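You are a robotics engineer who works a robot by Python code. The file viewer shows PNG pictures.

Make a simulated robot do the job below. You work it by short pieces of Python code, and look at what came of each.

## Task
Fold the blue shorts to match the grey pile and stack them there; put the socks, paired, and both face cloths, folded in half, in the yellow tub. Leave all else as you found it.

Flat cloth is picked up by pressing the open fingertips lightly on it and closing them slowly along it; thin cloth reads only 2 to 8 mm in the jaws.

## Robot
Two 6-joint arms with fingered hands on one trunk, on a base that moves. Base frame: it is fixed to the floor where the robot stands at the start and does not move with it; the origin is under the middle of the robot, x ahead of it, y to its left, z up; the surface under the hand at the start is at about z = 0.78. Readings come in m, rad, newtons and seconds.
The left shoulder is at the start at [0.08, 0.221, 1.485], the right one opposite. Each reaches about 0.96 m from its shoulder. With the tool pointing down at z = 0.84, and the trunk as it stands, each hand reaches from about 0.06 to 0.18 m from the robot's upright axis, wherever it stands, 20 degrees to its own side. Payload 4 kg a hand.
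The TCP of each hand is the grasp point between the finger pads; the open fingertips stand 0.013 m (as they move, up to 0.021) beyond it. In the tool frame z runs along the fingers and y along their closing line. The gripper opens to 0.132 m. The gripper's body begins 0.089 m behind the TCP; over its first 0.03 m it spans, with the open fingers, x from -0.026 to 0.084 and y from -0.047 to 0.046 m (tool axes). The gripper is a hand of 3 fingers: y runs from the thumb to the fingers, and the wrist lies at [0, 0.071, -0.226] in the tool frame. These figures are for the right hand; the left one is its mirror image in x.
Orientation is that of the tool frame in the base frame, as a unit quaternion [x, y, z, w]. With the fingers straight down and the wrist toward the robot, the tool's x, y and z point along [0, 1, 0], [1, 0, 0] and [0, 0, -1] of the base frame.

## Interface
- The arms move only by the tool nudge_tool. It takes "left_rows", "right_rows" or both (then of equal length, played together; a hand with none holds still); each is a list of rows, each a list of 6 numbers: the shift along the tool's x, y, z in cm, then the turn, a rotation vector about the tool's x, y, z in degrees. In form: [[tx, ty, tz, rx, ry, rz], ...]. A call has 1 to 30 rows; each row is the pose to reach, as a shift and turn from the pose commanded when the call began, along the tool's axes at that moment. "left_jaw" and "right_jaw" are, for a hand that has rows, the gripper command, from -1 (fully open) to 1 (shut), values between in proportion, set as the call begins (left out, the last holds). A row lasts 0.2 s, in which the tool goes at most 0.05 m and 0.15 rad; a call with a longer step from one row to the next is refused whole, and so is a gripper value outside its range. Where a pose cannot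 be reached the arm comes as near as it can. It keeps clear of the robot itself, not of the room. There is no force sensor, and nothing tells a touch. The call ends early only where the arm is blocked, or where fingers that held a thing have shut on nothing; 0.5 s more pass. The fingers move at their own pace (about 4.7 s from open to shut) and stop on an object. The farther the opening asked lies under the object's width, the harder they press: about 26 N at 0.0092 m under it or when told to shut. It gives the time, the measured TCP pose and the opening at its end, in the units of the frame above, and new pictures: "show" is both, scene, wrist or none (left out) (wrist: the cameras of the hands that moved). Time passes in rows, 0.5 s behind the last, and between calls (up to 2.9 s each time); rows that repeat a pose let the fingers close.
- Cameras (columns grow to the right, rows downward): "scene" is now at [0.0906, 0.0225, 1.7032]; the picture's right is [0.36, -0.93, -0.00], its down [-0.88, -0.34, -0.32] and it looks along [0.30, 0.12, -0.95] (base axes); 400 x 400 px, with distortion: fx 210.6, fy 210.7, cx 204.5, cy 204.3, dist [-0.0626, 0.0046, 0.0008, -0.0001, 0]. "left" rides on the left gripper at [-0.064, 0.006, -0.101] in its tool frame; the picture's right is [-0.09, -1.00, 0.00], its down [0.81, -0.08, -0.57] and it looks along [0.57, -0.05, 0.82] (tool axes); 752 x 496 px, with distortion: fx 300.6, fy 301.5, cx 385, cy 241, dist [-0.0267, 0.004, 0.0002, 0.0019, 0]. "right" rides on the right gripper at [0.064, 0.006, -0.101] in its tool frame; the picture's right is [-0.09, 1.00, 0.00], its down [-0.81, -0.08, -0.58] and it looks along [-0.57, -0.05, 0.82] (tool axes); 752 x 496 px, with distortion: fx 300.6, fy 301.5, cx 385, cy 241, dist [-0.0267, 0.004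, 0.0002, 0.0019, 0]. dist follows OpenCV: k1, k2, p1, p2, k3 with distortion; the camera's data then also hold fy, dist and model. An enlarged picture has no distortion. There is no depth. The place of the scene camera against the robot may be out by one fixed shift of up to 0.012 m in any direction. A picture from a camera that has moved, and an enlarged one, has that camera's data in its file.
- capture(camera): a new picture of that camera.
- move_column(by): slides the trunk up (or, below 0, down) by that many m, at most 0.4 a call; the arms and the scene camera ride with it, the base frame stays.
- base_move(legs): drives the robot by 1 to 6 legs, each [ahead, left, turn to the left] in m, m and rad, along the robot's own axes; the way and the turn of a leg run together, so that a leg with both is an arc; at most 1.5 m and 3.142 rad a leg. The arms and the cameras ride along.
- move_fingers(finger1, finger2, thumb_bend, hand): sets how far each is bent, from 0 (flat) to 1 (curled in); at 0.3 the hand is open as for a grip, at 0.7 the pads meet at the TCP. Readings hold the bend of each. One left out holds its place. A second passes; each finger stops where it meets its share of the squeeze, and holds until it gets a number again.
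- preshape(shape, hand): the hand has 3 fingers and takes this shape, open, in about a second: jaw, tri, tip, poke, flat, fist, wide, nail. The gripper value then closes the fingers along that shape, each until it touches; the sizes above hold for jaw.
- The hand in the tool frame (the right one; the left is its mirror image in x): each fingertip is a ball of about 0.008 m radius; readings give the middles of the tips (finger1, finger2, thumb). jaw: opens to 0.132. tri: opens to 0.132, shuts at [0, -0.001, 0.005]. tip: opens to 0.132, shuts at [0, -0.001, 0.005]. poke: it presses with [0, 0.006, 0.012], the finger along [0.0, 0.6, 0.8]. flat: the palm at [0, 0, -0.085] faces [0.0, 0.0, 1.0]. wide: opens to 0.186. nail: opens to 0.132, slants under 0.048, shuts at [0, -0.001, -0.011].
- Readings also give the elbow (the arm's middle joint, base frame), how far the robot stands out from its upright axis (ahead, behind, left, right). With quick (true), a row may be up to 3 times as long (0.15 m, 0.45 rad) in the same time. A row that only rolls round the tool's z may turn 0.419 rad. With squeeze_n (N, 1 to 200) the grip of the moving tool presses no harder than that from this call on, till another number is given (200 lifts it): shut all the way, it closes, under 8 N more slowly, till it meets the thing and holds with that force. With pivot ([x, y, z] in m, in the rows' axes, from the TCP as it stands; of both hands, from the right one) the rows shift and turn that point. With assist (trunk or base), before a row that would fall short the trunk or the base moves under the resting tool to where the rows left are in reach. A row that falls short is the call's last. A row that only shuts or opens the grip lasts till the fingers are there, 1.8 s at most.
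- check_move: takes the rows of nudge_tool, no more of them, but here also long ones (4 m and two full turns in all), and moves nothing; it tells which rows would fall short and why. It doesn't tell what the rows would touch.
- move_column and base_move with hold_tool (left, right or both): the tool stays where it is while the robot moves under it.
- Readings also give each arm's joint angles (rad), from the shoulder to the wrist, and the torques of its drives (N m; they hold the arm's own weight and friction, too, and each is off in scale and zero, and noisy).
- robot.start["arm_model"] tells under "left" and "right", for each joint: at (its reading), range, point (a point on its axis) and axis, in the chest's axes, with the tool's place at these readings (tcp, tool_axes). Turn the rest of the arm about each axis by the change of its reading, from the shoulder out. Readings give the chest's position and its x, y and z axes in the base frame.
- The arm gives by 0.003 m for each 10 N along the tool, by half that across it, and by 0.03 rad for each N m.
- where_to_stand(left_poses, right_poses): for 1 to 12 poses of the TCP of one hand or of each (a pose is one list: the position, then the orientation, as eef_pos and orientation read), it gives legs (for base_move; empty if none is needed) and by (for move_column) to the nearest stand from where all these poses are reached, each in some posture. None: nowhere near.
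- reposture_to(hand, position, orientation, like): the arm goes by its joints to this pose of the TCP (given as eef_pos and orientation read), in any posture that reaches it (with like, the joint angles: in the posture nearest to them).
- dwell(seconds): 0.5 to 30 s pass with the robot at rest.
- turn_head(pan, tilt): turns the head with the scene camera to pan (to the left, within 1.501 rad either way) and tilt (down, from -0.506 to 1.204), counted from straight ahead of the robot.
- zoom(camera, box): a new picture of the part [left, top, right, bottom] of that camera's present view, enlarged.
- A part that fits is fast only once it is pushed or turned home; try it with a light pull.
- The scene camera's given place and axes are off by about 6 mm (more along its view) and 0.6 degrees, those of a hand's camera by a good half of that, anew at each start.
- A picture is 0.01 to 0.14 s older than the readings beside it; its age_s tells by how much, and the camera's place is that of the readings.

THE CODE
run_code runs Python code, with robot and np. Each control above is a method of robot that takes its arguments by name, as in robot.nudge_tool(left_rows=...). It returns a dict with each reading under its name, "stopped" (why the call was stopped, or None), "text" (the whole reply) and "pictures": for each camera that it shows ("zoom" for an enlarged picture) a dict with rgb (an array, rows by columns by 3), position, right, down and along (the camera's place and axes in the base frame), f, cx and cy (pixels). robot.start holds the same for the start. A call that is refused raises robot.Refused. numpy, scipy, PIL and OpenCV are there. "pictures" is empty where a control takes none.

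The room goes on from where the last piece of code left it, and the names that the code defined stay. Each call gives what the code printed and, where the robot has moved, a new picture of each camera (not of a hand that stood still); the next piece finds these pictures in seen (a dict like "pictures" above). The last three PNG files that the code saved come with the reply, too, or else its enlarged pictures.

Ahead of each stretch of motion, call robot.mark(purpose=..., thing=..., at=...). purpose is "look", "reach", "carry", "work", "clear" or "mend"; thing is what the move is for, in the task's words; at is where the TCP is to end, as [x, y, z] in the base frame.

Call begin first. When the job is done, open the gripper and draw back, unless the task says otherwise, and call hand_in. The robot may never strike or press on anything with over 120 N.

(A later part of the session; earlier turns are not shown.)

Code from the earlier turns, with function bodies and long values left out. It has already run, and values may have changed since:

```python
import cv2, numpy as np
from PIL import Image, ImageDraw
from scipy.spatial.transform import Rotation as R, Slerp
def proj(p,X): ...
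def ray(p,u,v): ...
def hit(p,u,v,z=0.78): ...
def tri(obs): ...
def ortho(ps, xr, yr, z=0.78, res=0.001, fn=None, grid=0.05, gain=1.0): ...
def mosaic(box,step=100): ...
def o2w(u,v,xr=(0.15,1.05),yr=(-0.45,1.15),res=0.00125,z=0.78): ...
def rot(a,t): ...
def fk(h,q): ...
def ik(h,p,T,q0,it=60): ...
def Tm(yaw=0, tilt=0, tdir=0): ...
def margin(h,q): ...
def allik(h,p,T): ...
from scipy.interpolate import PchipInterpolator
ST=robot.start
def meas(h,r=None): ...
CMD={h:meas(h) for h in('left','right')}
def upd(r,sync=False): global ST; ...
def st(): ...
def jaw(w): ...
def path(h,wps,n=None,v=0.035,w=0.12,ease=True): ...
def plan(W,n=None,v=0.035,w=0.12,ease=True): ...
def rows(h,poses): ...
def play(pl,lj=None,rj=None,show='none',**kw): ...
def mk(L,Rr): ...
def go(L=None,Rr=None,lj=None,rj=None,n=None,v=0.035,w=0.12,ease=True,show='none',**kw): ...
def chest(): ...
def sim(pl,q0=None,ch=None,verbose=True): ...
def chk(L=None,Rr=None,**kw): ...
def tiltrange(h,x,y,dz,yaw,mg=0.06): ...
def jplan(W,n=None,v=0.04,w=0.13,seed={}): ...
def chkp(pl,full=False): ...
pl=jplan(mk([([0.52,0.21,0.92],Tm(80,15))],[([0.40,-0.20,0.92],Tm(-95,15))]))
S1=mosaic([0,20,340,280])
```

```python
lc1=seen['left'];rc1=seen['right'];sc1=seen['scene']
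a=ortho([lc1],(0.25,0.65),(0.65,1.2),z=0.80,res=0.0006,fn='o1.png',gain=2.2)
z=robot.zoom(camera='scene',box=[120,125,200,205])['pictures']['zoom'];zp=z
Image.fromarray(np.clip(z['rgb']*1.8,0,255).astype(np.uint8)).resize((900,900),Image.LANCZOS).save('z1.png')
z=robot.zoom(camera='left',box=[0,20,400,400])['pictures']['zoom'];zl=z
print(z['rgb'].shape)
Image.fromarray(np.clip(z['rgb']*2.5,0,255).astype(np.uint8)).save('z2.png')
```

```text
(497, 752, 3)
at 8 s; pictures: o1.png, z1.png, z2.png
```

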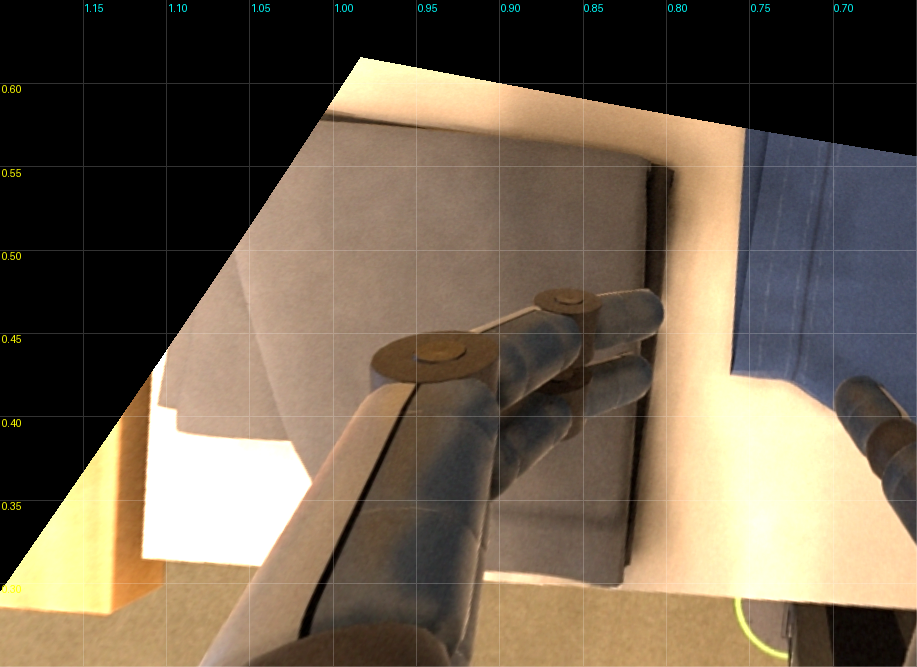

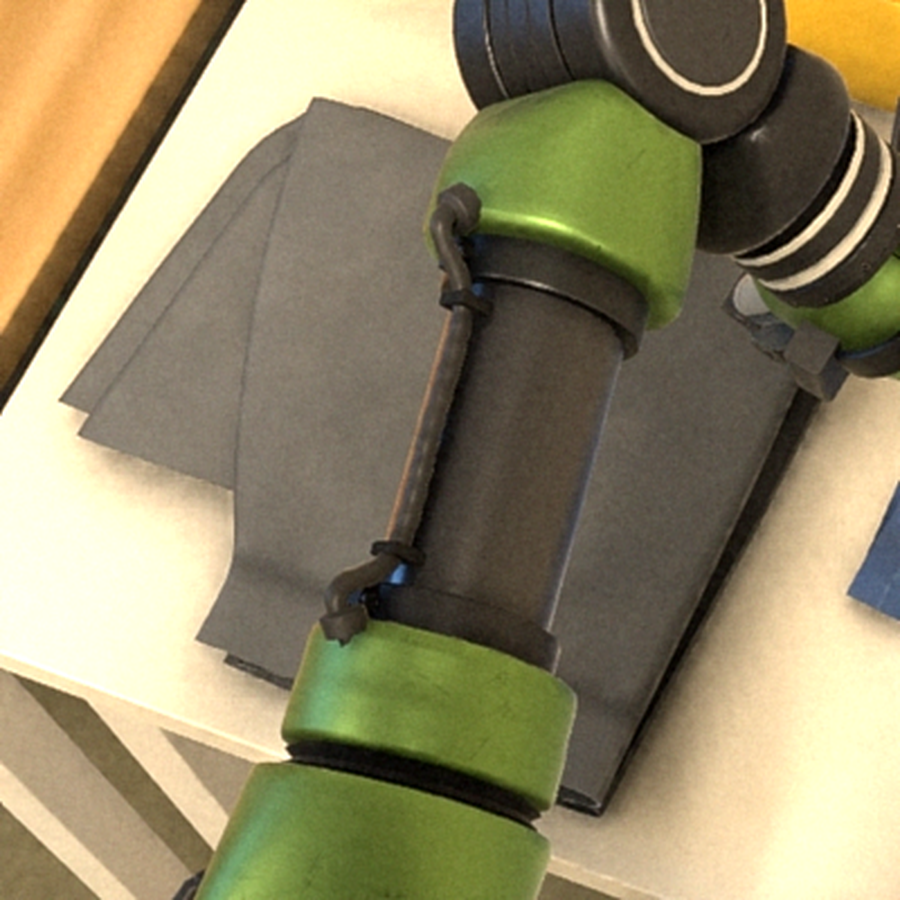

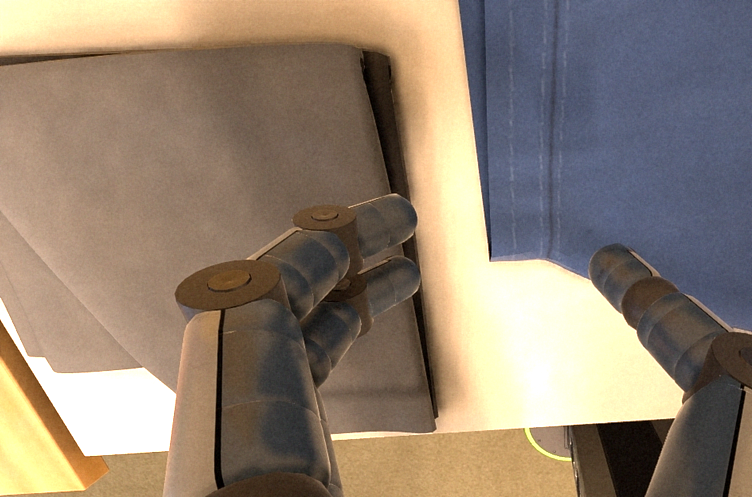

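```python
ortho([rc1],(0.22,0.42),(0.25,0.55),z=0.783,res=0.0004,fn='o1.png',gain=1.6,grid=0.02)
ortho([lc1],(0.33,0.53),(0.58,0.84),z=0.783,res=0.0004,fn='o2.png',gain=2.2,grid=0.02)
for yaw in (150,160,165,170,175):
    for x in(0.25,0.45,0.68):
        q,e=ik('left',np.array([x,0.22,-0.6]),Tm(yaw,0),np.array([0,.3,0,1.5,0.3,-1.,2.6]));print(yaw,x,q.round(2),round(e,4))
for yaw in(165,):
  print('yaw',yaw,' x=0.2 .3 .4 .5 .6 .7 .8')
  for dz in(-0.3,-0.4,-0.5,-0.6,-0.7,-0.79):
    print(dz,['%9s'%str(tiltrange('left',x,0.22,dz,yaw,0.03)) for x in(0.2,0.3,0.4,0.5,0.6,0.7,0.8)])
```

```text
150 0.25 [ 0.3  -0.72  0.    2.2   0.58 -1.05  2.13] 0.0
150 0.45 [ 0.11 -0.18  0.    1.86  0.44 -1.13  2.43] 0.0
150 0.68 [ 0.06  0.47  0.    1.03  0.45 -0.95  2.39] 0.0
160 0.25 [ 0.22 -0.74  0.    2.21  0.46 -0.91  2.39] 0.0
160 0.45 [ 0.08 -0.2   0.    1.87  0.31 -1.05  2.65] 0.0
160 0.68 [ 0.04  0.45  0.    1.06  0.32 -0.89  2.62] 0.0
165 0.25 [ 0.17 -0.75  0.    2.21  0.37 -0.85  2.55] 0.0
165 0.45 [ 0.06 -0.2   0.    1.88  0.24 -1.02  2.77] 0.0
165 0.68 [ 0.03  0.45  0.    1.07  0.25 -0.86  2.75] 0.0
170 0.25 [ 0.12 -0.76  0.    2.21  0.26 -0.8   2.73] 0.0
170 0.45 [ 0.04 -0.21  0.    1.88  0.16 -1.    2.89] 0.0
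170 0.68 [ 0.02  0.44  0.    1.08  0.17 -0.85  2.88] 0.0
175 0.25 [ 0.06 -0.76  0.    2.22  0.13 -0.77  2.93] 0.0
175 0.45 [ 0.02 -0.21  0.    1.89  0.08 -0.99  3.  ] 0.0038
175 0.68 [ 0.01  0.44  0.    1.09  0.09 -0.83  3.  ] 0.0021
yaw 165  x=0.2 .3 .4 .5 .6 .7 .8
-0.3 ['     None', '     None', ' (70, 90)', '  (0, 90)', '(-10, 90)', '(-30, 90)', '(-15, 90)']
-0.4 ['     None', ' (45, 55)', '(-15, 90)', '(-20, 85)', '(-30, 85)', '(-30, 80)', '(-10, 80)']
-0.5 ['(-30, 15)', '(-30, 55)', '(-30, 90)', '(-30, 80)', '(-30, 75)', '(-25, 75)', '  (0, 65)']
-0.6 ['(-30, 15)', '(-30, 55)', '(-30, 85)', '(-30, 70)', '(-30, 65)', '(-15, 60)', ' (20, 50)']
-0.7 ['(-30, 15)', '(-30, 55)', '(-30, 75)', '(-30, 60)', '(-20, 55)', ' (10, 40)', '     None']
-0.79 ['(-30, 15)', '(-30, 55)', '(-30, 50)', '(-25, 45)', '  (5, 25)', '     None', '     None']
at 8 s; pictures: o1.png, o2.png
```

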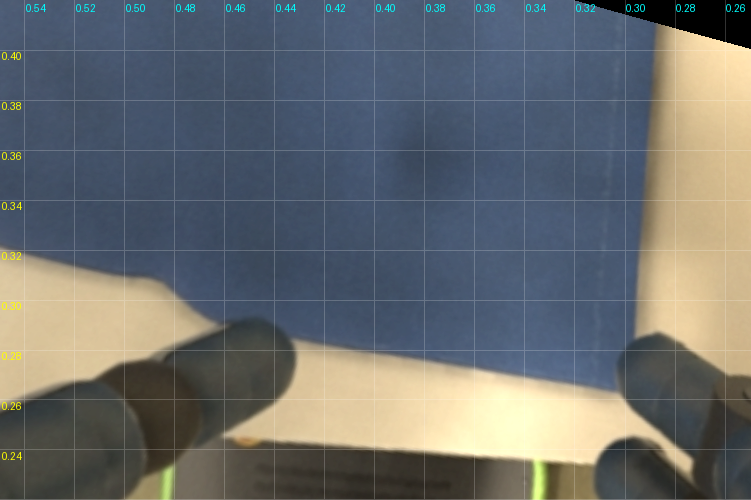

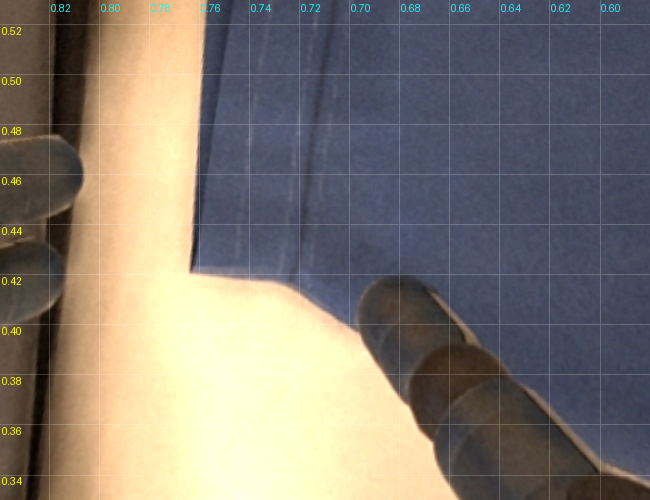

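```python
gL=np.array([0.452,0.719,0.796]);gR=np.array([0.309,0.340,0.796])
TL=Tm(160);TR=Tm(-173)
robot.mark(purpose='reach',thing='blue shorts',at=list(gL))
pl=plan(mk([(gL+[0,0,0.02],TL)],[(gR+[0,0,0.02],TR)]),w=0.14);chkp(pl)
play(pl,lj=jaw(0.046),rj=jaw(0.046));st()
print(ST['left_fingertips'],ST['right_fingertips'])
```

```text
left n 13 min margin 0.17 max err 0.0001 elbow z 1.11 max dq 0.17 q end [-0.04  0.    0.    1.48  0.2  -0.8   2.83]
right n 13 min margin 0.13 max err 0.0002 elbow z 1.12 max dq 0.16 q end [-0.01 -0.3   0.    1.76  0.18 -0.78  2.87]
left zmin 0.816 zmax 0.917
right zmin 0.816 zmax 0.917

left pos [0.452 0.717 0.817] err mm [-0.1 -2.3  0.7] rot [-0.1 -0.1  0. ] gap 0.0469 q [-0.04 -0.01  0.    1.5   0.2  -0.81  2.83] tq [0.14, 6.26, 0.59, 5.42, 0.07, 0.39, -0.16]
right pos [0.309 0.338 0.816] err mm [-0.2 -2.  -0.4] rot [ 0.1  0.1 -0. ] gap 0.0462 q [-0.01 -0.3   0.    1.77  0.18 -0.78  2.86] tq [0.44, 2.56, -1.51, 7.13, 0.24, 0.53, -0.07]
t 10.8 base [-0.0878, 0.5756, -0.082] chest [-0.0805, 0.5742, 1.4853]
[[-0.012, 0.0303, 0.0049], [0.0119, 0.0309, 0.0048], [-0.0006, -0.0323, 0.0038]] [[0.0116, 0.0308, 0.0049], [-0.012, 0.031, 0.0053], [0.0002, -0.0317, 0.0036]]
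at 11 s; pictures: scene, right, left
```

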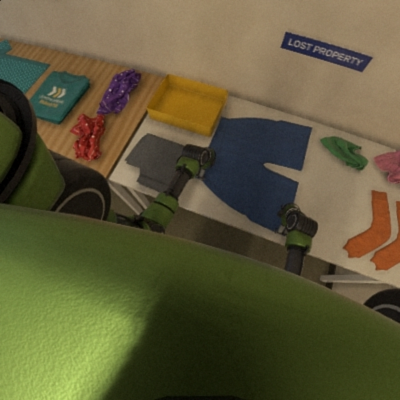

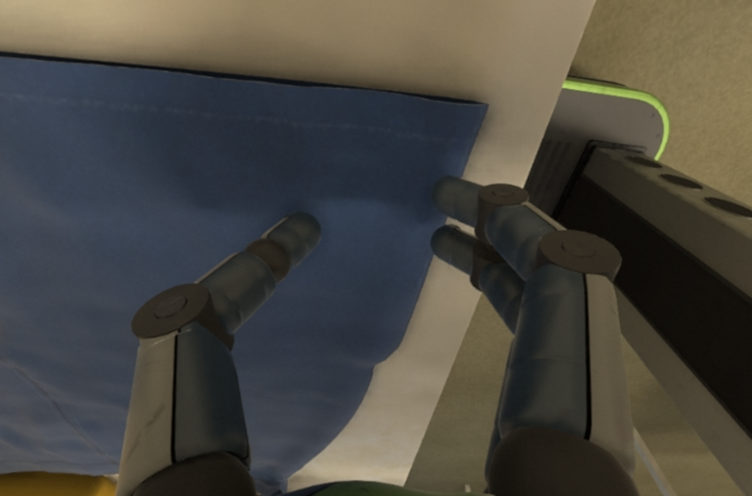

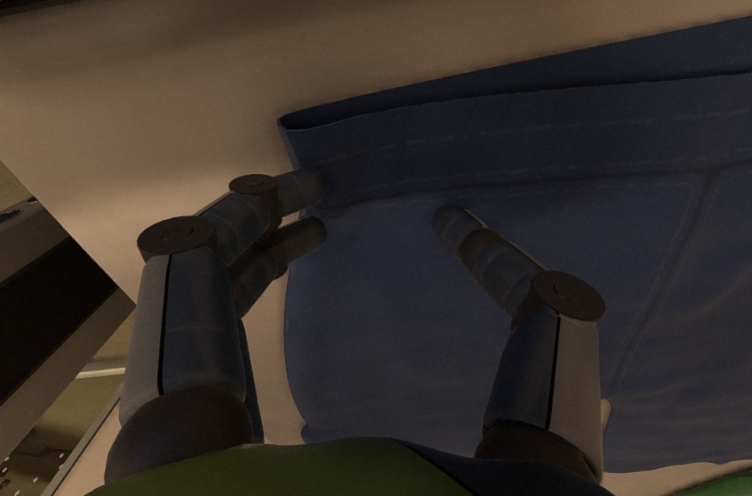

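```python
lc2=seen['left'];rc2=seen['right']
print(tri([(lc1,368,218),(lc2,279,121)]))
print(tri([(rc1,233,208),(rc2,373,367)]))
def tips(h,pose=None,r=None):
    r=r or ST;p,T=pose or meas(h,r);return p+np.array(r[h+'_fingertips'])@T.T
def omark(fn,pts,xr,yr,res,col='red'):
    I=Image.open(fn);D=ImageDraw.Draw(I)
    for p in pts:
        u=(yr[1]-p[1])/res;v=(xr[1]-p[0])/res;D.ellipse([u-4,v-4,u+4,v+4],outline=col,width=2)
    I.save(fn)
def wview(h,p,z=0.784,half=0.09,fn='o1.png',gain=1.6,c=None,res=0.0003):
    c=meas(h)[0] if c is None else c;xr=(c[0]-half,c[0]+half);yr=(c[1]-half,c[1]+half)
    ortho([p],xr,yr,z=z,res=res,fn=fn,gain=gain,grid=0.02);omark(fn,tips(h),xr,yr,res)
wview('left',lc2,gain=2.5);wview('right',rc2,fn='o2.png')
```

```text
(array([0.425, 0.762, 0.8  ]), [np.float64(0.0009104750116803328), np.float64(0.0009104750116803619)])
(array([0.311, 0.486, 0.786]), [np.float64(0.0030796596924510954), np.float64(0.003079659692451028)])
at 11 s; pictures: o1.png, o2.png
```

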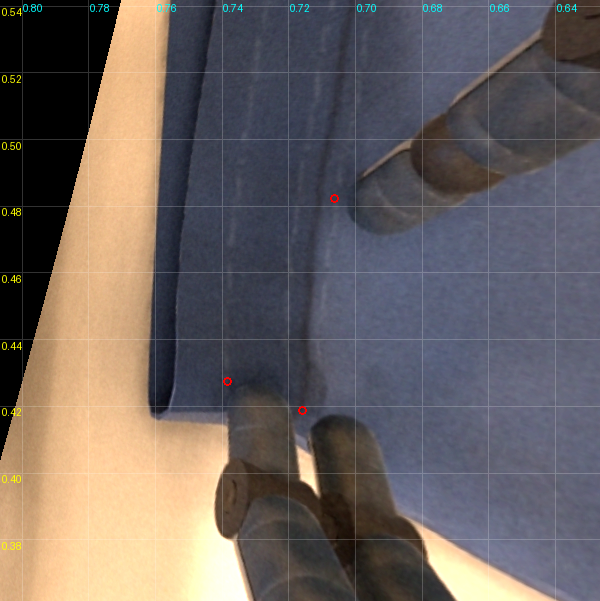

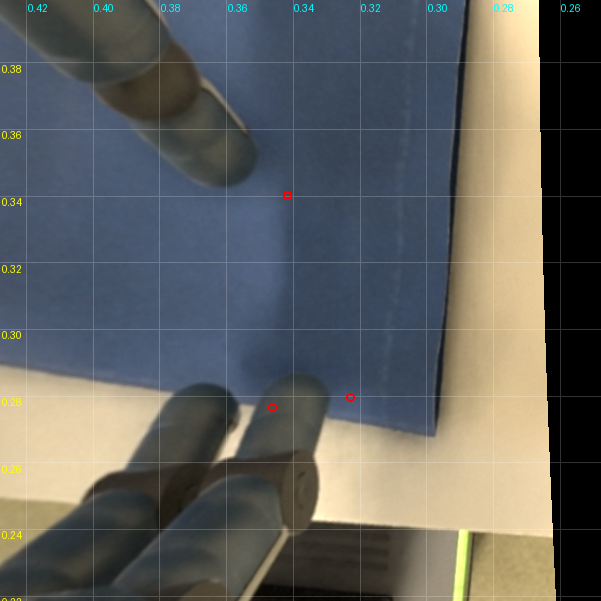

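```python
gL=np.array([0.454,0.721,0.795]);gR=np.array([0.315,0.341,0.795])
go([(gL,TL)],[(gR,TR)],n=4);st()
```

```text
left pos [0.454 0.719 0.797] err mm [-0.3 -2.2  2.3] rot [0.  0.2 0. ] gap 0.0462 q [-0.04  0.01  0.    1.42  0.22 -0.75  2.8 ] tq [-0.21, 7.18, 0.1, 3.82, -0.1, 0.46, -0.35]
right pos [0.315 0.34  0.795] err mm [ 0.  -1.5  0.3] rot [ 0.  0. -0.] gap 0.046 q [-0.02 -0.28  0.    1.68  0.18 -0.73  2.86] tq [0.54, 2.48, -0.14, 5.4, 0.43, 0.51, -0.04]
t 12.7 base [-0.0878, 0.5756, -0.082] chest [-0.0812, 0.574, 1.4854]
at 13 s; pictures: scene, right, left
```

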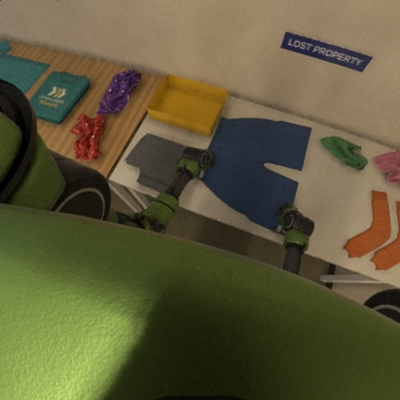

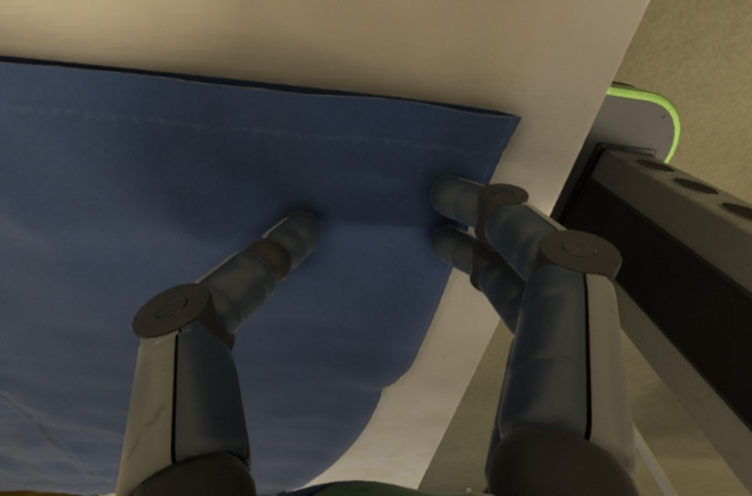

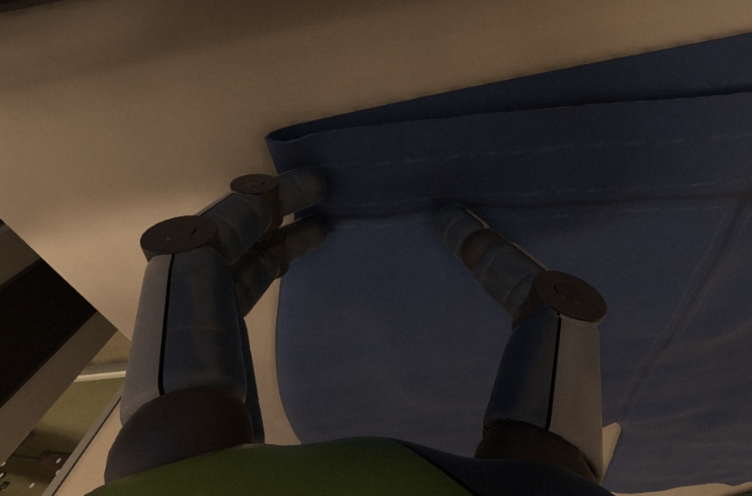

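```python
gL[2]=0.7945;gR[2]=0.7930
pl={'left':[(gL.copy(),TL)]*10,'right':[(gR.copy(),TR)]*10}
play(pl,lj=1,rj=1);st()
print(ST['left_fingertips'],ST['right_fingertips'])
```

```text
left pos [0.454 0.719 0.797] err mm [ 0.3 -1.7  3. ] rot [-0.1 -0.2 -0.1] gap 0.0 q [-0.04  0.01  0.    1.41  0.22 -0.75  2.8 ] tq [0.86, 5.89, 0.94, 2.6, -0.18, 0.42, -0.42]
right pos [0.316 0.34  0.796] err mm [ 0.6 -1.1  3.4] rot [ 0.1 -0.1 -0. ] gap 0.0 q [-0.02 -0.28  0.    1.68  0.18 -0.73  2.86] tq [0.48, 1.16, -0.98, 4.27, -0.14, 0.34, -0.1]
t 15.3 base [-0.0878, 0.5756, -0.082] chest [-0.0822, 0.5744, 1.4854]
[[-0.0127, 0.0059, 0.0056], [0.012, 0.0067, 0.0057], [0.0002, -0.0124, 0.0048]] [[0.0113, 0.0051, 0.0059], [-0.0122, 0.0039, 0.0056], [-0.0002, -0.0171, 0.0049]]
at 15 s; pictures: scene, right, left
```

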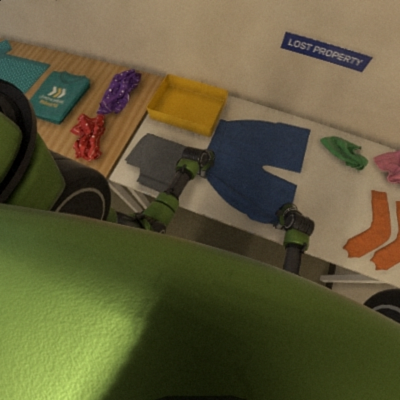

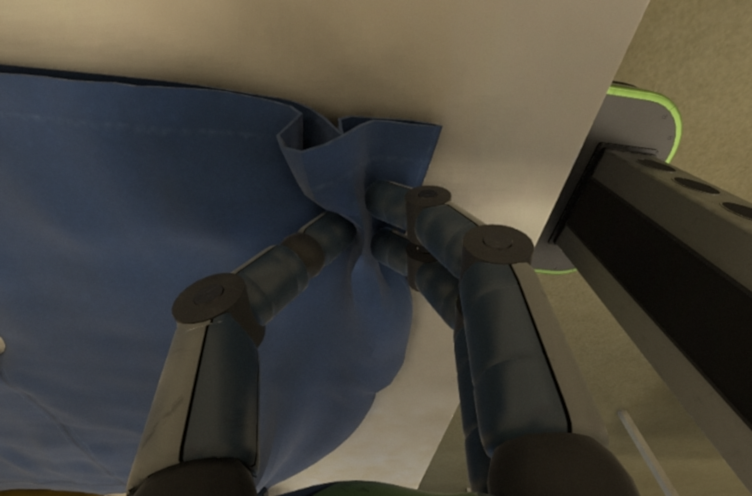

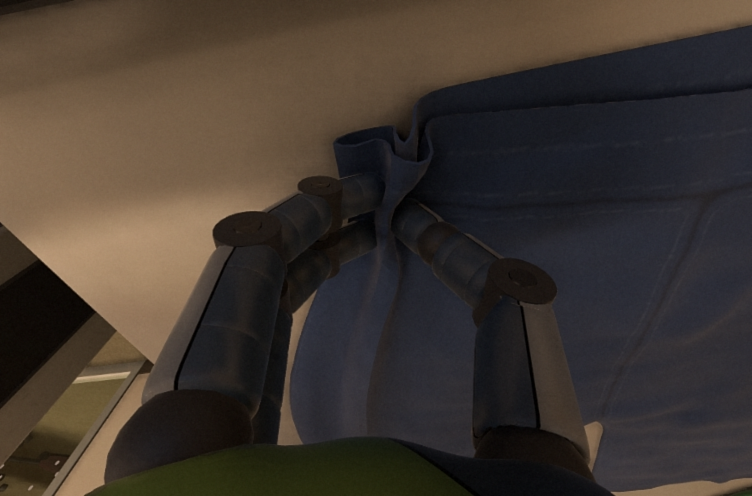

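```python
HD=-0.082;U=np.array([np.cos(HD),np.sin(HD),0]);V=np.array([-np.sin(HD),np.cos(HD),0]);Z=np.array([0,0,1.])
wl=[(gL+0.025*Z-0.005*U,TL),(gL+0.045*Z-0.10*U-0.005*V,TL),(gL+0.07*Z-0.20*U-0.01*V,TL)]
wr=[(gR+0.025*Z-0.005*U,TR),(gR+0.045*Z-0.10*U-0.005*V,TR),(gR+0.07*Z-0.20*U-0.01*V,TR)]
pl=plan(mk(wl,wr),v=0.018);chkp(pl)
robot.mark(purpose='work',thing='blue shorts',at=list(wl[-1][0]))
play(pl);st()
S=mosaic([150,80,340,270])
ortho(S,(0.05,0.95),(0.1,1.0),res=0.001,fn='o0.png',gain=1.5)
```

```text
left n 15 min margin 0.06 max err 0.0001 elbow z 1.11 max dq 0.07 q end [-0.12 -0.54  0.    2.06  0.13 -0.83  2.94]
right n 15 min margin 0.11 max err 0.0001 elbow z 1.11 max dq 0.06 q end [ 0.04 -0.84  0.    2.17  0.25 -0.67  2.75]
left zmin 0.802 zmax 0.865
right zmin 0.801 zmax 0.863

left pos [0.254 0.726 0.864] err mm [-0.1 -1.5 -0.1] rot [-0.1 -0.1  0. ] gap 0.0 q [-0.13 -0.55  0.    2.07  0.12 -0.83  2.96] tq [0.27, 0.24, 0.14, 4.93, -0.14, 0.51, -0.39]
right pos [0.115 0.347 0.862] err mm [-0.3 -0.5 -0.7] rot [ 0.2  0.  -0. ] gap 0.0017 q [ 0.07 -0.85  0.    2.17  0.29 -0.66  2.7 ] tq [0.6, -6.37, -1.14, 6.42, 0.11, 0.59, -0.31]
t 20.1 base [-0.0878, 0.5756, -0.082] chest [-0.0826, 0.5745, 1.4853]
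at 20 s; pictures: scene, right, left, o0.png
```

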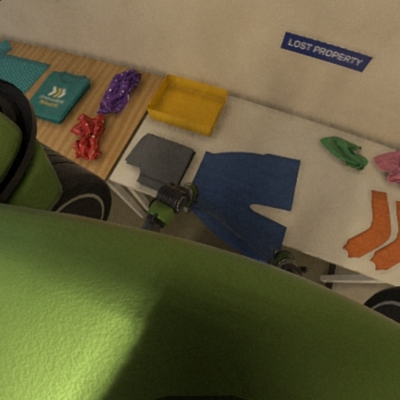

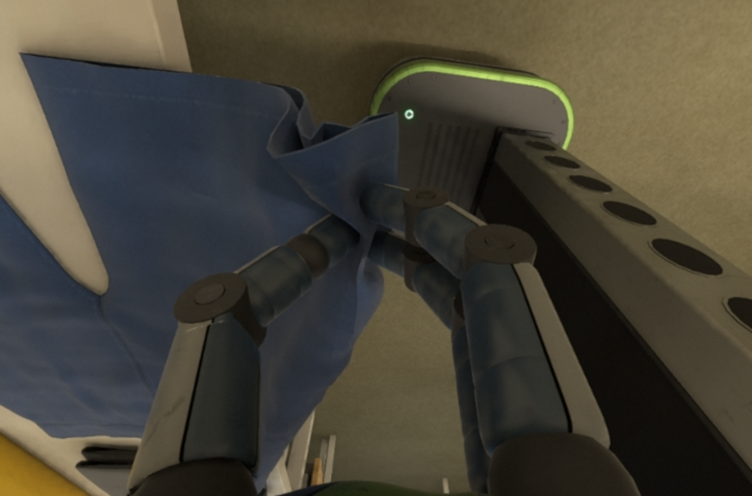

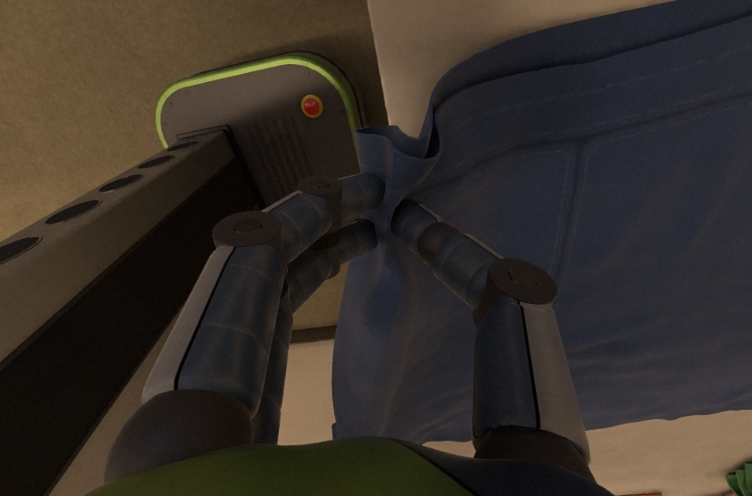

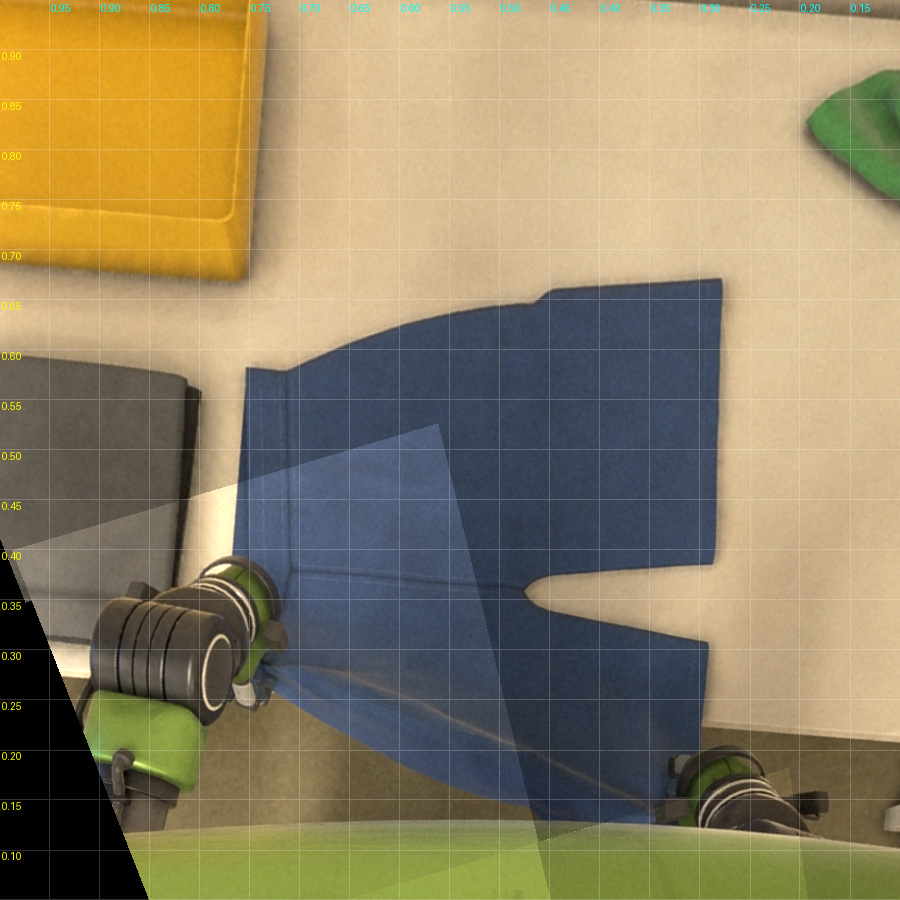

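```python
st()
rc3=robot.capture(camera='right')['pictures']['right'];lc3=robot.capture(camera='left')['pictures']['left']
def base():
    x,y,a=ST['robot x, y, heading'];return np.array([x,y,0]),rot([0,0,1],a)
def rel(p):
    b,B=base();return B.T@(np.asarray(p)-b)
# bearings of the column's vertical front edges
def bearing(c,u,v):
    d=ray(c,u,v);return c['position'][:2],d[:2]/np.linalg.norm(d[:2])
def cross2(a,b):
    t=np.linalg.solve(np.array([a[1],-b[1]]).T,b[0]-a[0]);return a[0]+t[0]*a[1]
print('front-right',rel(np.r_[cross2(bearing(rc3,650,265),bearing(lc3,100,462)),0]))
print('front-left',rel(np.r_[cross2(bearing(rc3,720,470),bearing(lc3,100,230)),0]))
def uv(p): return np.array([np.dot(p[:2],U[:2]),np.dot(p[:2],V[:2])])
print(uv(base()[0]),uv(np.array([.582,.753])),uv(np.array([.67,.278])),uv(np.array([.357,.476])),uv(np.array([.378,.71])),uv(CMD['left'][0]),uv(CMD['right'][0]))
for bu in(-0.02,0.03):
  for H in(1.485,1.385):
    for tl in(-30,-40,-50):
        c=bu*U+0.567*V+[0.005,0,H];C=rot([0,0,1],HD);s=''
        for h,p,T in(('left',[0.525,0.71,0.825],Tm(160,tl,-5)),('right',[0.61,0.34,0.825],Tm(-173,tl,-5))):
            q,e=ik(h,C.T@(np.array(p)-c),C.T@T,np.array(ST[h+'_joint angles']),200);s+=' %s e%.3f %s'%(h,e,q.round(2))
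        print(bu,H,tl,s)
```

```text
left pos [0.254 0.726 0.864] err mm [-0.1 -1.5 -0.1] rot [-0.1 -0.1  0. ] gap 0.0 q [-0.13 -0.55  0.    2.07  0.12 -0.83  2.96] tq [0.27, 0.24, 0.14, 4.93, -0.14, 0.51, -0.39]
right pos [0.115 0.347 0.862] err mm [-0.3 -0.5 -0.7] rot [ 0.2  0.  -0. ] gap 0.0017 q [ 0.07 -0.85  0.    2.17  0.29 -0.66  2.7 ] tq [0.6, -6.37, -1.14, 6.42, 0.11, 0.59, -0.31]
t 20.1 base [-0.0878, 0.5756, -0.082] chest [-0.0826, 0.5745, 1.4853]
front-right [-0.069 -0.109  0.   ]
front-left [-0.171  0.063  0.   ]
[-0.135  0.566] [0.518 0.798] [0.645 0.332] [0.317 0.504] [0.319 0.739] [0.193 0.746] [0.086 0.356]
-0.02 1.485 -30  left e0.000 [-0.04  0.23  0.    1.23  0.17 -1.3   2.93] right e0.000 [-0.05  0.72  0.    0.42  0.15 -0.98  2.95]
-0.02 1.485 -40  left e0.000 [-0.04  0.37  0.    0.99  0.17 -1.37  2.94] right e0.036 [-0.05  0.73  0.    0.43  0.13 -1.17  2.98]
-0.02 1.485 -50  left e0.000 [-0.04  0.57  0.    0.6   0.18 -1.36  2.93] right e0.074 [-0.04  0.74  0.    0.43  0.13 -1.34  3.  ]
-0.02 1.385 -30  left e0.000 [-0.04  0.21  0.    1.55  0.16 -1.6   2.98] right e0.004 [-0.05  0.56  0.    1.03  0.13 -1.42  3.  ]
-0.02 1.385 -40  left e0.000 [-0.04  0.32  0.    1.36  0.17 -1.69  2.99] right e0.003 [-0.05  0.74  0.    0.67  0.14 -1.41  3.  ]
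-0.02 1.385 -50  left e0.000 [-0.04  0.43  0.    1.13  0.18 -1.75  3.  ] right e0.021 [-0.04  0.79  0.    0.56  0.14 -1.51  3.  ]
0.03 1.485 -30  left e0.000 [-0.05  0.08  0.    1.42  0.17 -1.34  2.94] right e0.000 [-0.05  0.45  0.    0.91  0.13 -1.19  2.99]
0.03 1.485 -40  left e0.000 [-0.04  0.21  0.    1.22  0.17 -1.44  2.96] right e0.000 [-0.05  0.69  0.    0.44  0.15 -1.14  2.97]
0.03 1.485 -50  left e0.000 [-0.04  0.34  0.    0.97  0.17 -1.5   2.96] right e0.037 [-0.05  0.7   0.    0.43  0.14 -1.31  3.  ]
0.03 1.385 -30  left e0.000 [-0.05  0.08  0.    1.72  0.16 -1.63  2.99] right e0.009 [-0.05  0.39  0.    1.29  0.12 -1.51  3.  ]
0.03 1.385 -40  left e0.001 [-0.04  0.18  0.    1.55  0.17 -1.74  3.  ] right e0.011 [-0.05  0.52  0.    1.05  0.13 -1.57  3.  ]
0.03 1.385 -50  left e0.005 [-0.04  0.28  0.    1.36  0.18 -1.82  3.  ] right e0.009 [-0.05  0.69  0.    0.69  0.14 -1.57  3.  ]
at 20 s; pictures: none, as the robot has not moved
```

```python
def W3(u,v,z): return u*U+v*V+z*Z
u0=0.318
wl=[(W3(u0-0.11,0.747,0.883),Tm(159)),(W3(u0-0.085,0.748,0.903),Tm(158))]
wr=[(W3(u0-0.175,0.368,0.968),Tm(-171)),(W3(u0-0.085,0.380,1.028),Tm(-169))]
pl=plan(mk(wl,wr),v=0.025);chkp(pl)
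robot.mark(purpose='work',thing='blue shorts',at=list(W3(0.46,0.75,0.825)))
play(pl);st()
r=upd(robot.base_move(legs=[[0.17,0,0]]),True);st();print(uv(base()[0]),uv(CMD['left'][0]),uv(CMD['right'][0]))
S=mosaic([130,90,340,290])
ortho(S,(0.15,0.85),(0.1,1.0),res=0.001,fn='o0.png',gain=1.5)
```

```text
left n 11 min margin 0.06 max err 0.0001 elbow z 1.13 max dq 0.02 q end [-0.08 -0.44  0.    2.11  0.17 -1.    2.88]
right n 11 min margin 0.04 max err 0.0001 elbow z 1.12 max dq 0.08 q end [-0.08 -0.37  0.    2.44  0.13 -1.39  2.97]
left zmin 0.866 zmax 0.903
right zmin 0.873 zmax 1.028

left pos [0.294 0.725 0.903] err mm [ 0.7 -1.7  0.3] rot [-0.2  0.   0.1] gap 0.0 q [-0.09 -0.45  0.    2.12  0.16 -1.    2.89] tq [-0.01, 1.72, 1.22, 4.89, -0.09, 0.51, -0.2]
right pos [0.264 0.358 1.028] err mm [ 0.5 -1.1  0. ] rot [-0.1 -0.2 -0.3] gap 0.0017 q [-0.07 -0.38  0.    2.45  0.13 -1.38  2.96] tq [0.62, 0.76, -1.13, 7.24, 0.17, 0.9, -0.17]
t 22.9 base [-0.0878, 0.5756, -0.082] chest [-0.0818, 0.5744, 1.4853]
left pos [0.466 0.71  0.903] err mm [0. 0. 0.] rot [0. 0. 0.] gap 0.0 q [-0.09 -0.45  0.    2.12  0.16 -1.    2.89] tq [-0.87, 1.08, 0.63, 4.96, -0.09, 0.45, -0.24]
right pos [0.435 0.344 1.027] err mm [0. 0. 0.] rot [0. 0. 0.] gap 0.0017 q [-0.07 -0.38  0.    2.45  0.14 -1.38  2.96] tq [-0.11, 0.1, -0.84, 7.33, 0.27, 0.71, -0.1]
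t 25.0 base [0.0887, 0.5619, -0.088] chest [0.0908, 0.5599, 1.4853]
[0.042 0.567] [0.406 0.745] [0.405 0.378]
at 26 s; pictures: scene, right, left, o0.png
```

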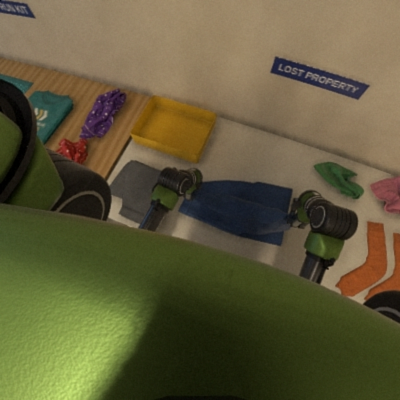

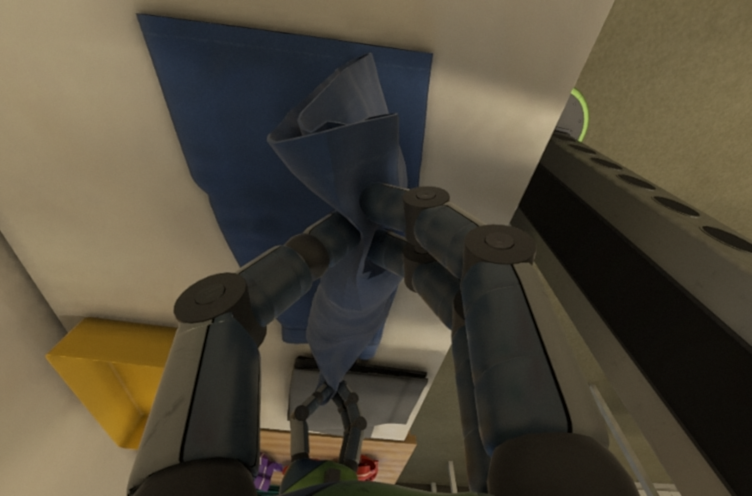

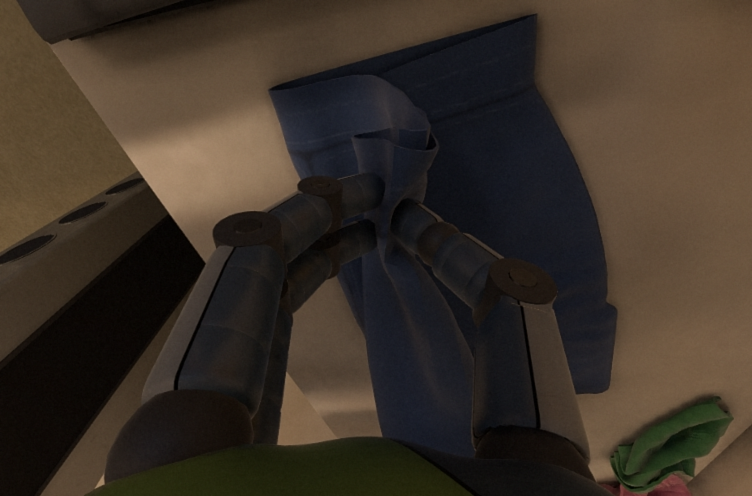

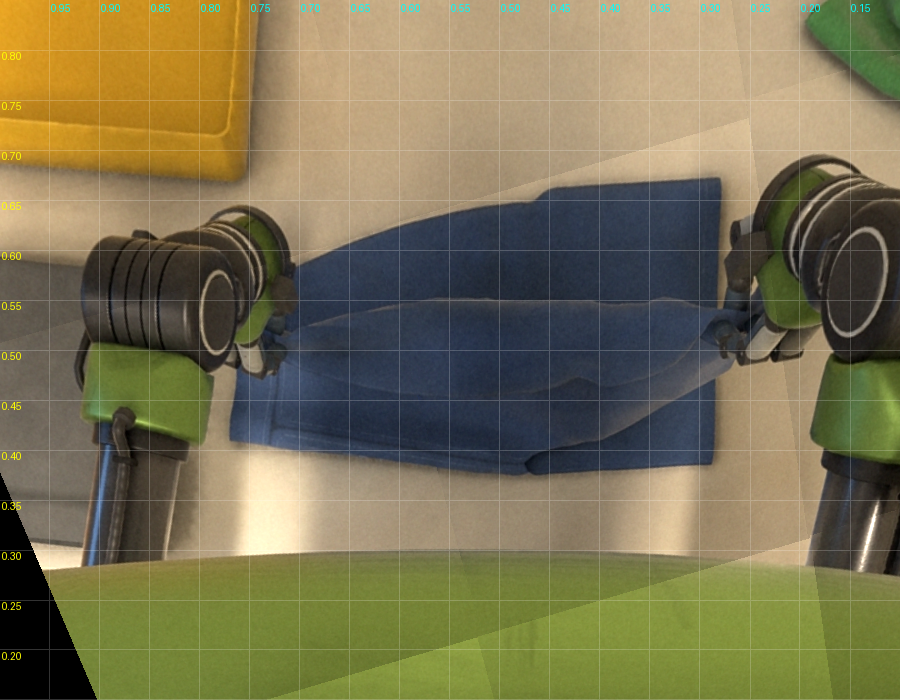

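```python
lc4=seen['left'];rc4=seen['right']
print(uv(hit(lc4,537,14,0.785)),uv(hit(rc4,137,14,0.785)),uv(hit(rc4,432,55,0.785)),uv(hit(lc4,269,90,0.80)))
print(tri([(lc3,0,0),(lc4,0,0)])[0]*0)
wl=[(W3(0.432,0.748,0.868),Tm(157,-18,-5)),(W3(0.449,0.750,0.826),Tm(157,-35,-5))]
wr=[(W3(0.505,0.383,0.945),Tm(-168,-18,-5)),(W3(0.566,0.387,0.826),Tm(-168,-35,-5))]
pl=plan(mk(wl,wr),v=0.022);chkp(pl)
```

```text
[0.509 0.799] [0.649 0.341] [0.368 0.325] [0.343 0.795]
[0. 0. 0.]
left n 14 min margin 0.10 max err 0.0001 elbow z 1.11 max dq 0.07 q end [-0.03  0.07  0.    1.42  0.2  -1.42  2.9 ]
right n 14 min margin 0.04 max err 0.0000 elbow z 1.11 max dq 0.17 q end [-0.04  0.45  0.    0.89  0.19 -1.27  2.9 ]
left zmin 0.826 zmax 0.901
right zmin 0.826 zmax 1.023
at 26 s; pictures: scene
```

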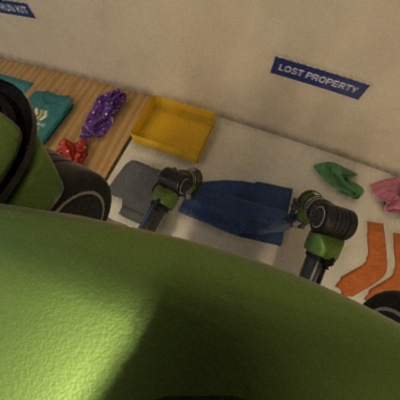

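```python
wl=[(W3(0.428,0.748,0.868),Tm(157,-18,-5)),(W3(0.443,0.750,0.826),Tm(157,-35,-5))]
wr=[(W3(0.503,0.384,0.945),Tm(-168,-18,-5)),(W3(0.563,0.389,0.826),Tm(-168,-35,-5))]
play(plan(mk(wl,wr),v=0.022));st()
def top(xr=(0.2,0.85),yr=(0.1,1.0),z=0.785,fn='o0.png',res=0.001,gain=1.5):
    global S
    sc=robot.capture(camera='scene')['pictures']['scene']
    c=np.array([[x,y,z] for x in xr for y in yr]);q,_=proj(sc,c)
    b=[int(np.clip(q[:,0].min()-3,0,399)),int(np.clip(q[:,1].min()-3,0,399)),int(np.clip(q[:,0].max()+3,0,399)),int(np.clip(q[:,1].max()+3,0,399))]
    S=mosaic(b,80)
    return ortho(S,xr,yr,z=z,res=res,fn=fn,gain=gain)
_=top()
```

```text
left pos [0.502 0.711 0.827] err mm [-1.1  0.1  1.1] rot [ 0.  -0.1 -0.1] gap 0.0002 q [-0.04  0.04  0.    1.47  0.2  -1.44  2.9 ] tq [-0.13, 6.15, 0.55, 4.76, -0.03, -0.21, -0.07]
right pos [0.592 0.342 0.827] err mm [-0.7  0.1  1.1] rot [-0.2 -0.3  0.1] gap 0.0009 q [-0.05  0.41  0.    0.97  0.19 -1.3   2.91] tq [0.21, 14.83, -0.46, 6.43, 0.23, 0.02, 0.04]
t 30.3 base [0.0887, 0.5619, -0.088] chest [0.0914, 0.56, 1.4853]
at 30 s; pictures: scene, right, left, o0.png
```

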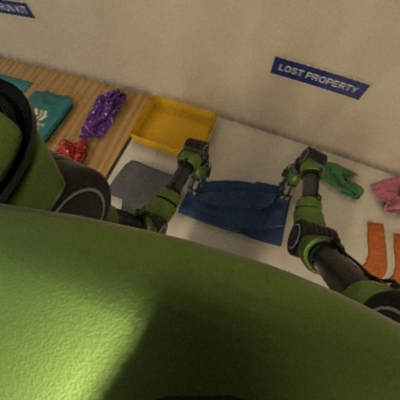

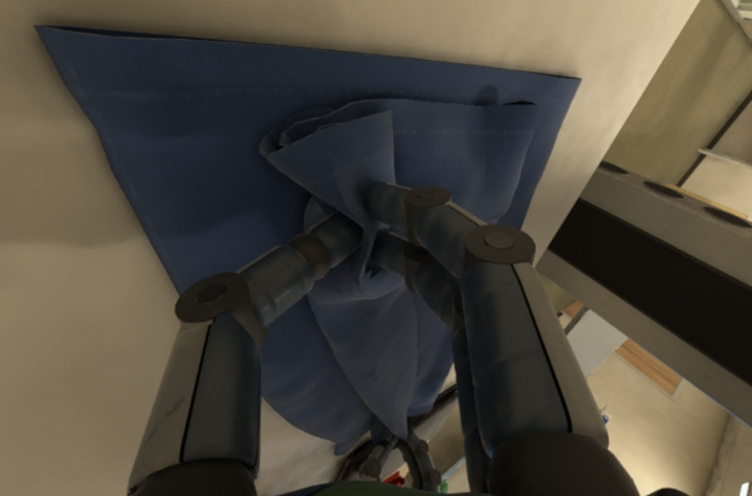

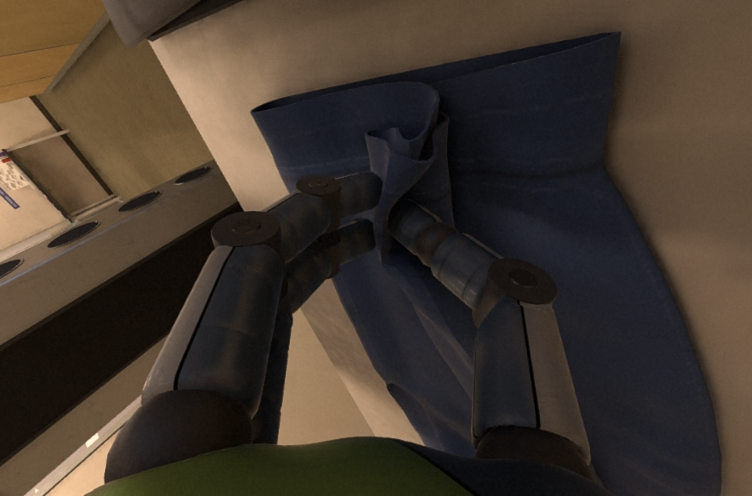

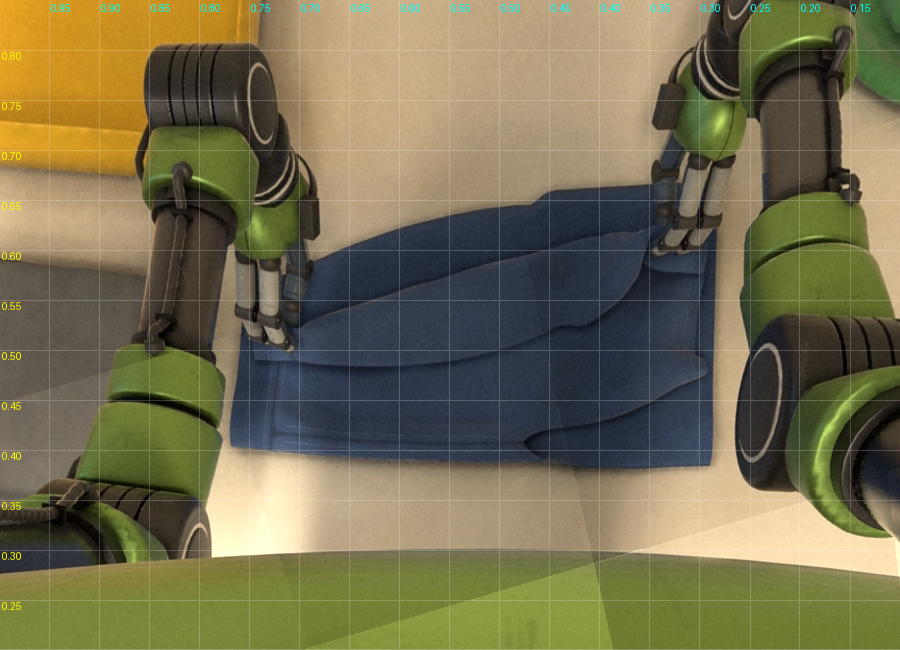

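```python
def zs(cam,box,fn,gain=2.0,size=None):
    z=robot.zoom(camera=cam,box=box)['pictures']['zoom'];I=Image.fromarray(np.clip(z['rgb']*float(gain),0,255).astype(np.uint8))
    if size:I=I.resize((size,int(size*I.size[1]/I.size[0])),Image.LANCZOS)
    I.save(fn);return z
zs('right',[230,40,600,285],'z1.png',2.4,1000);zs('left',[230,40,530,240],'z2.png',3.2,1000);zs('scene',[225,175,305,255],'z3.png',2.6,900)
```

```text
at 30 s; pictures: z1.png, z2.png, z3.png
```

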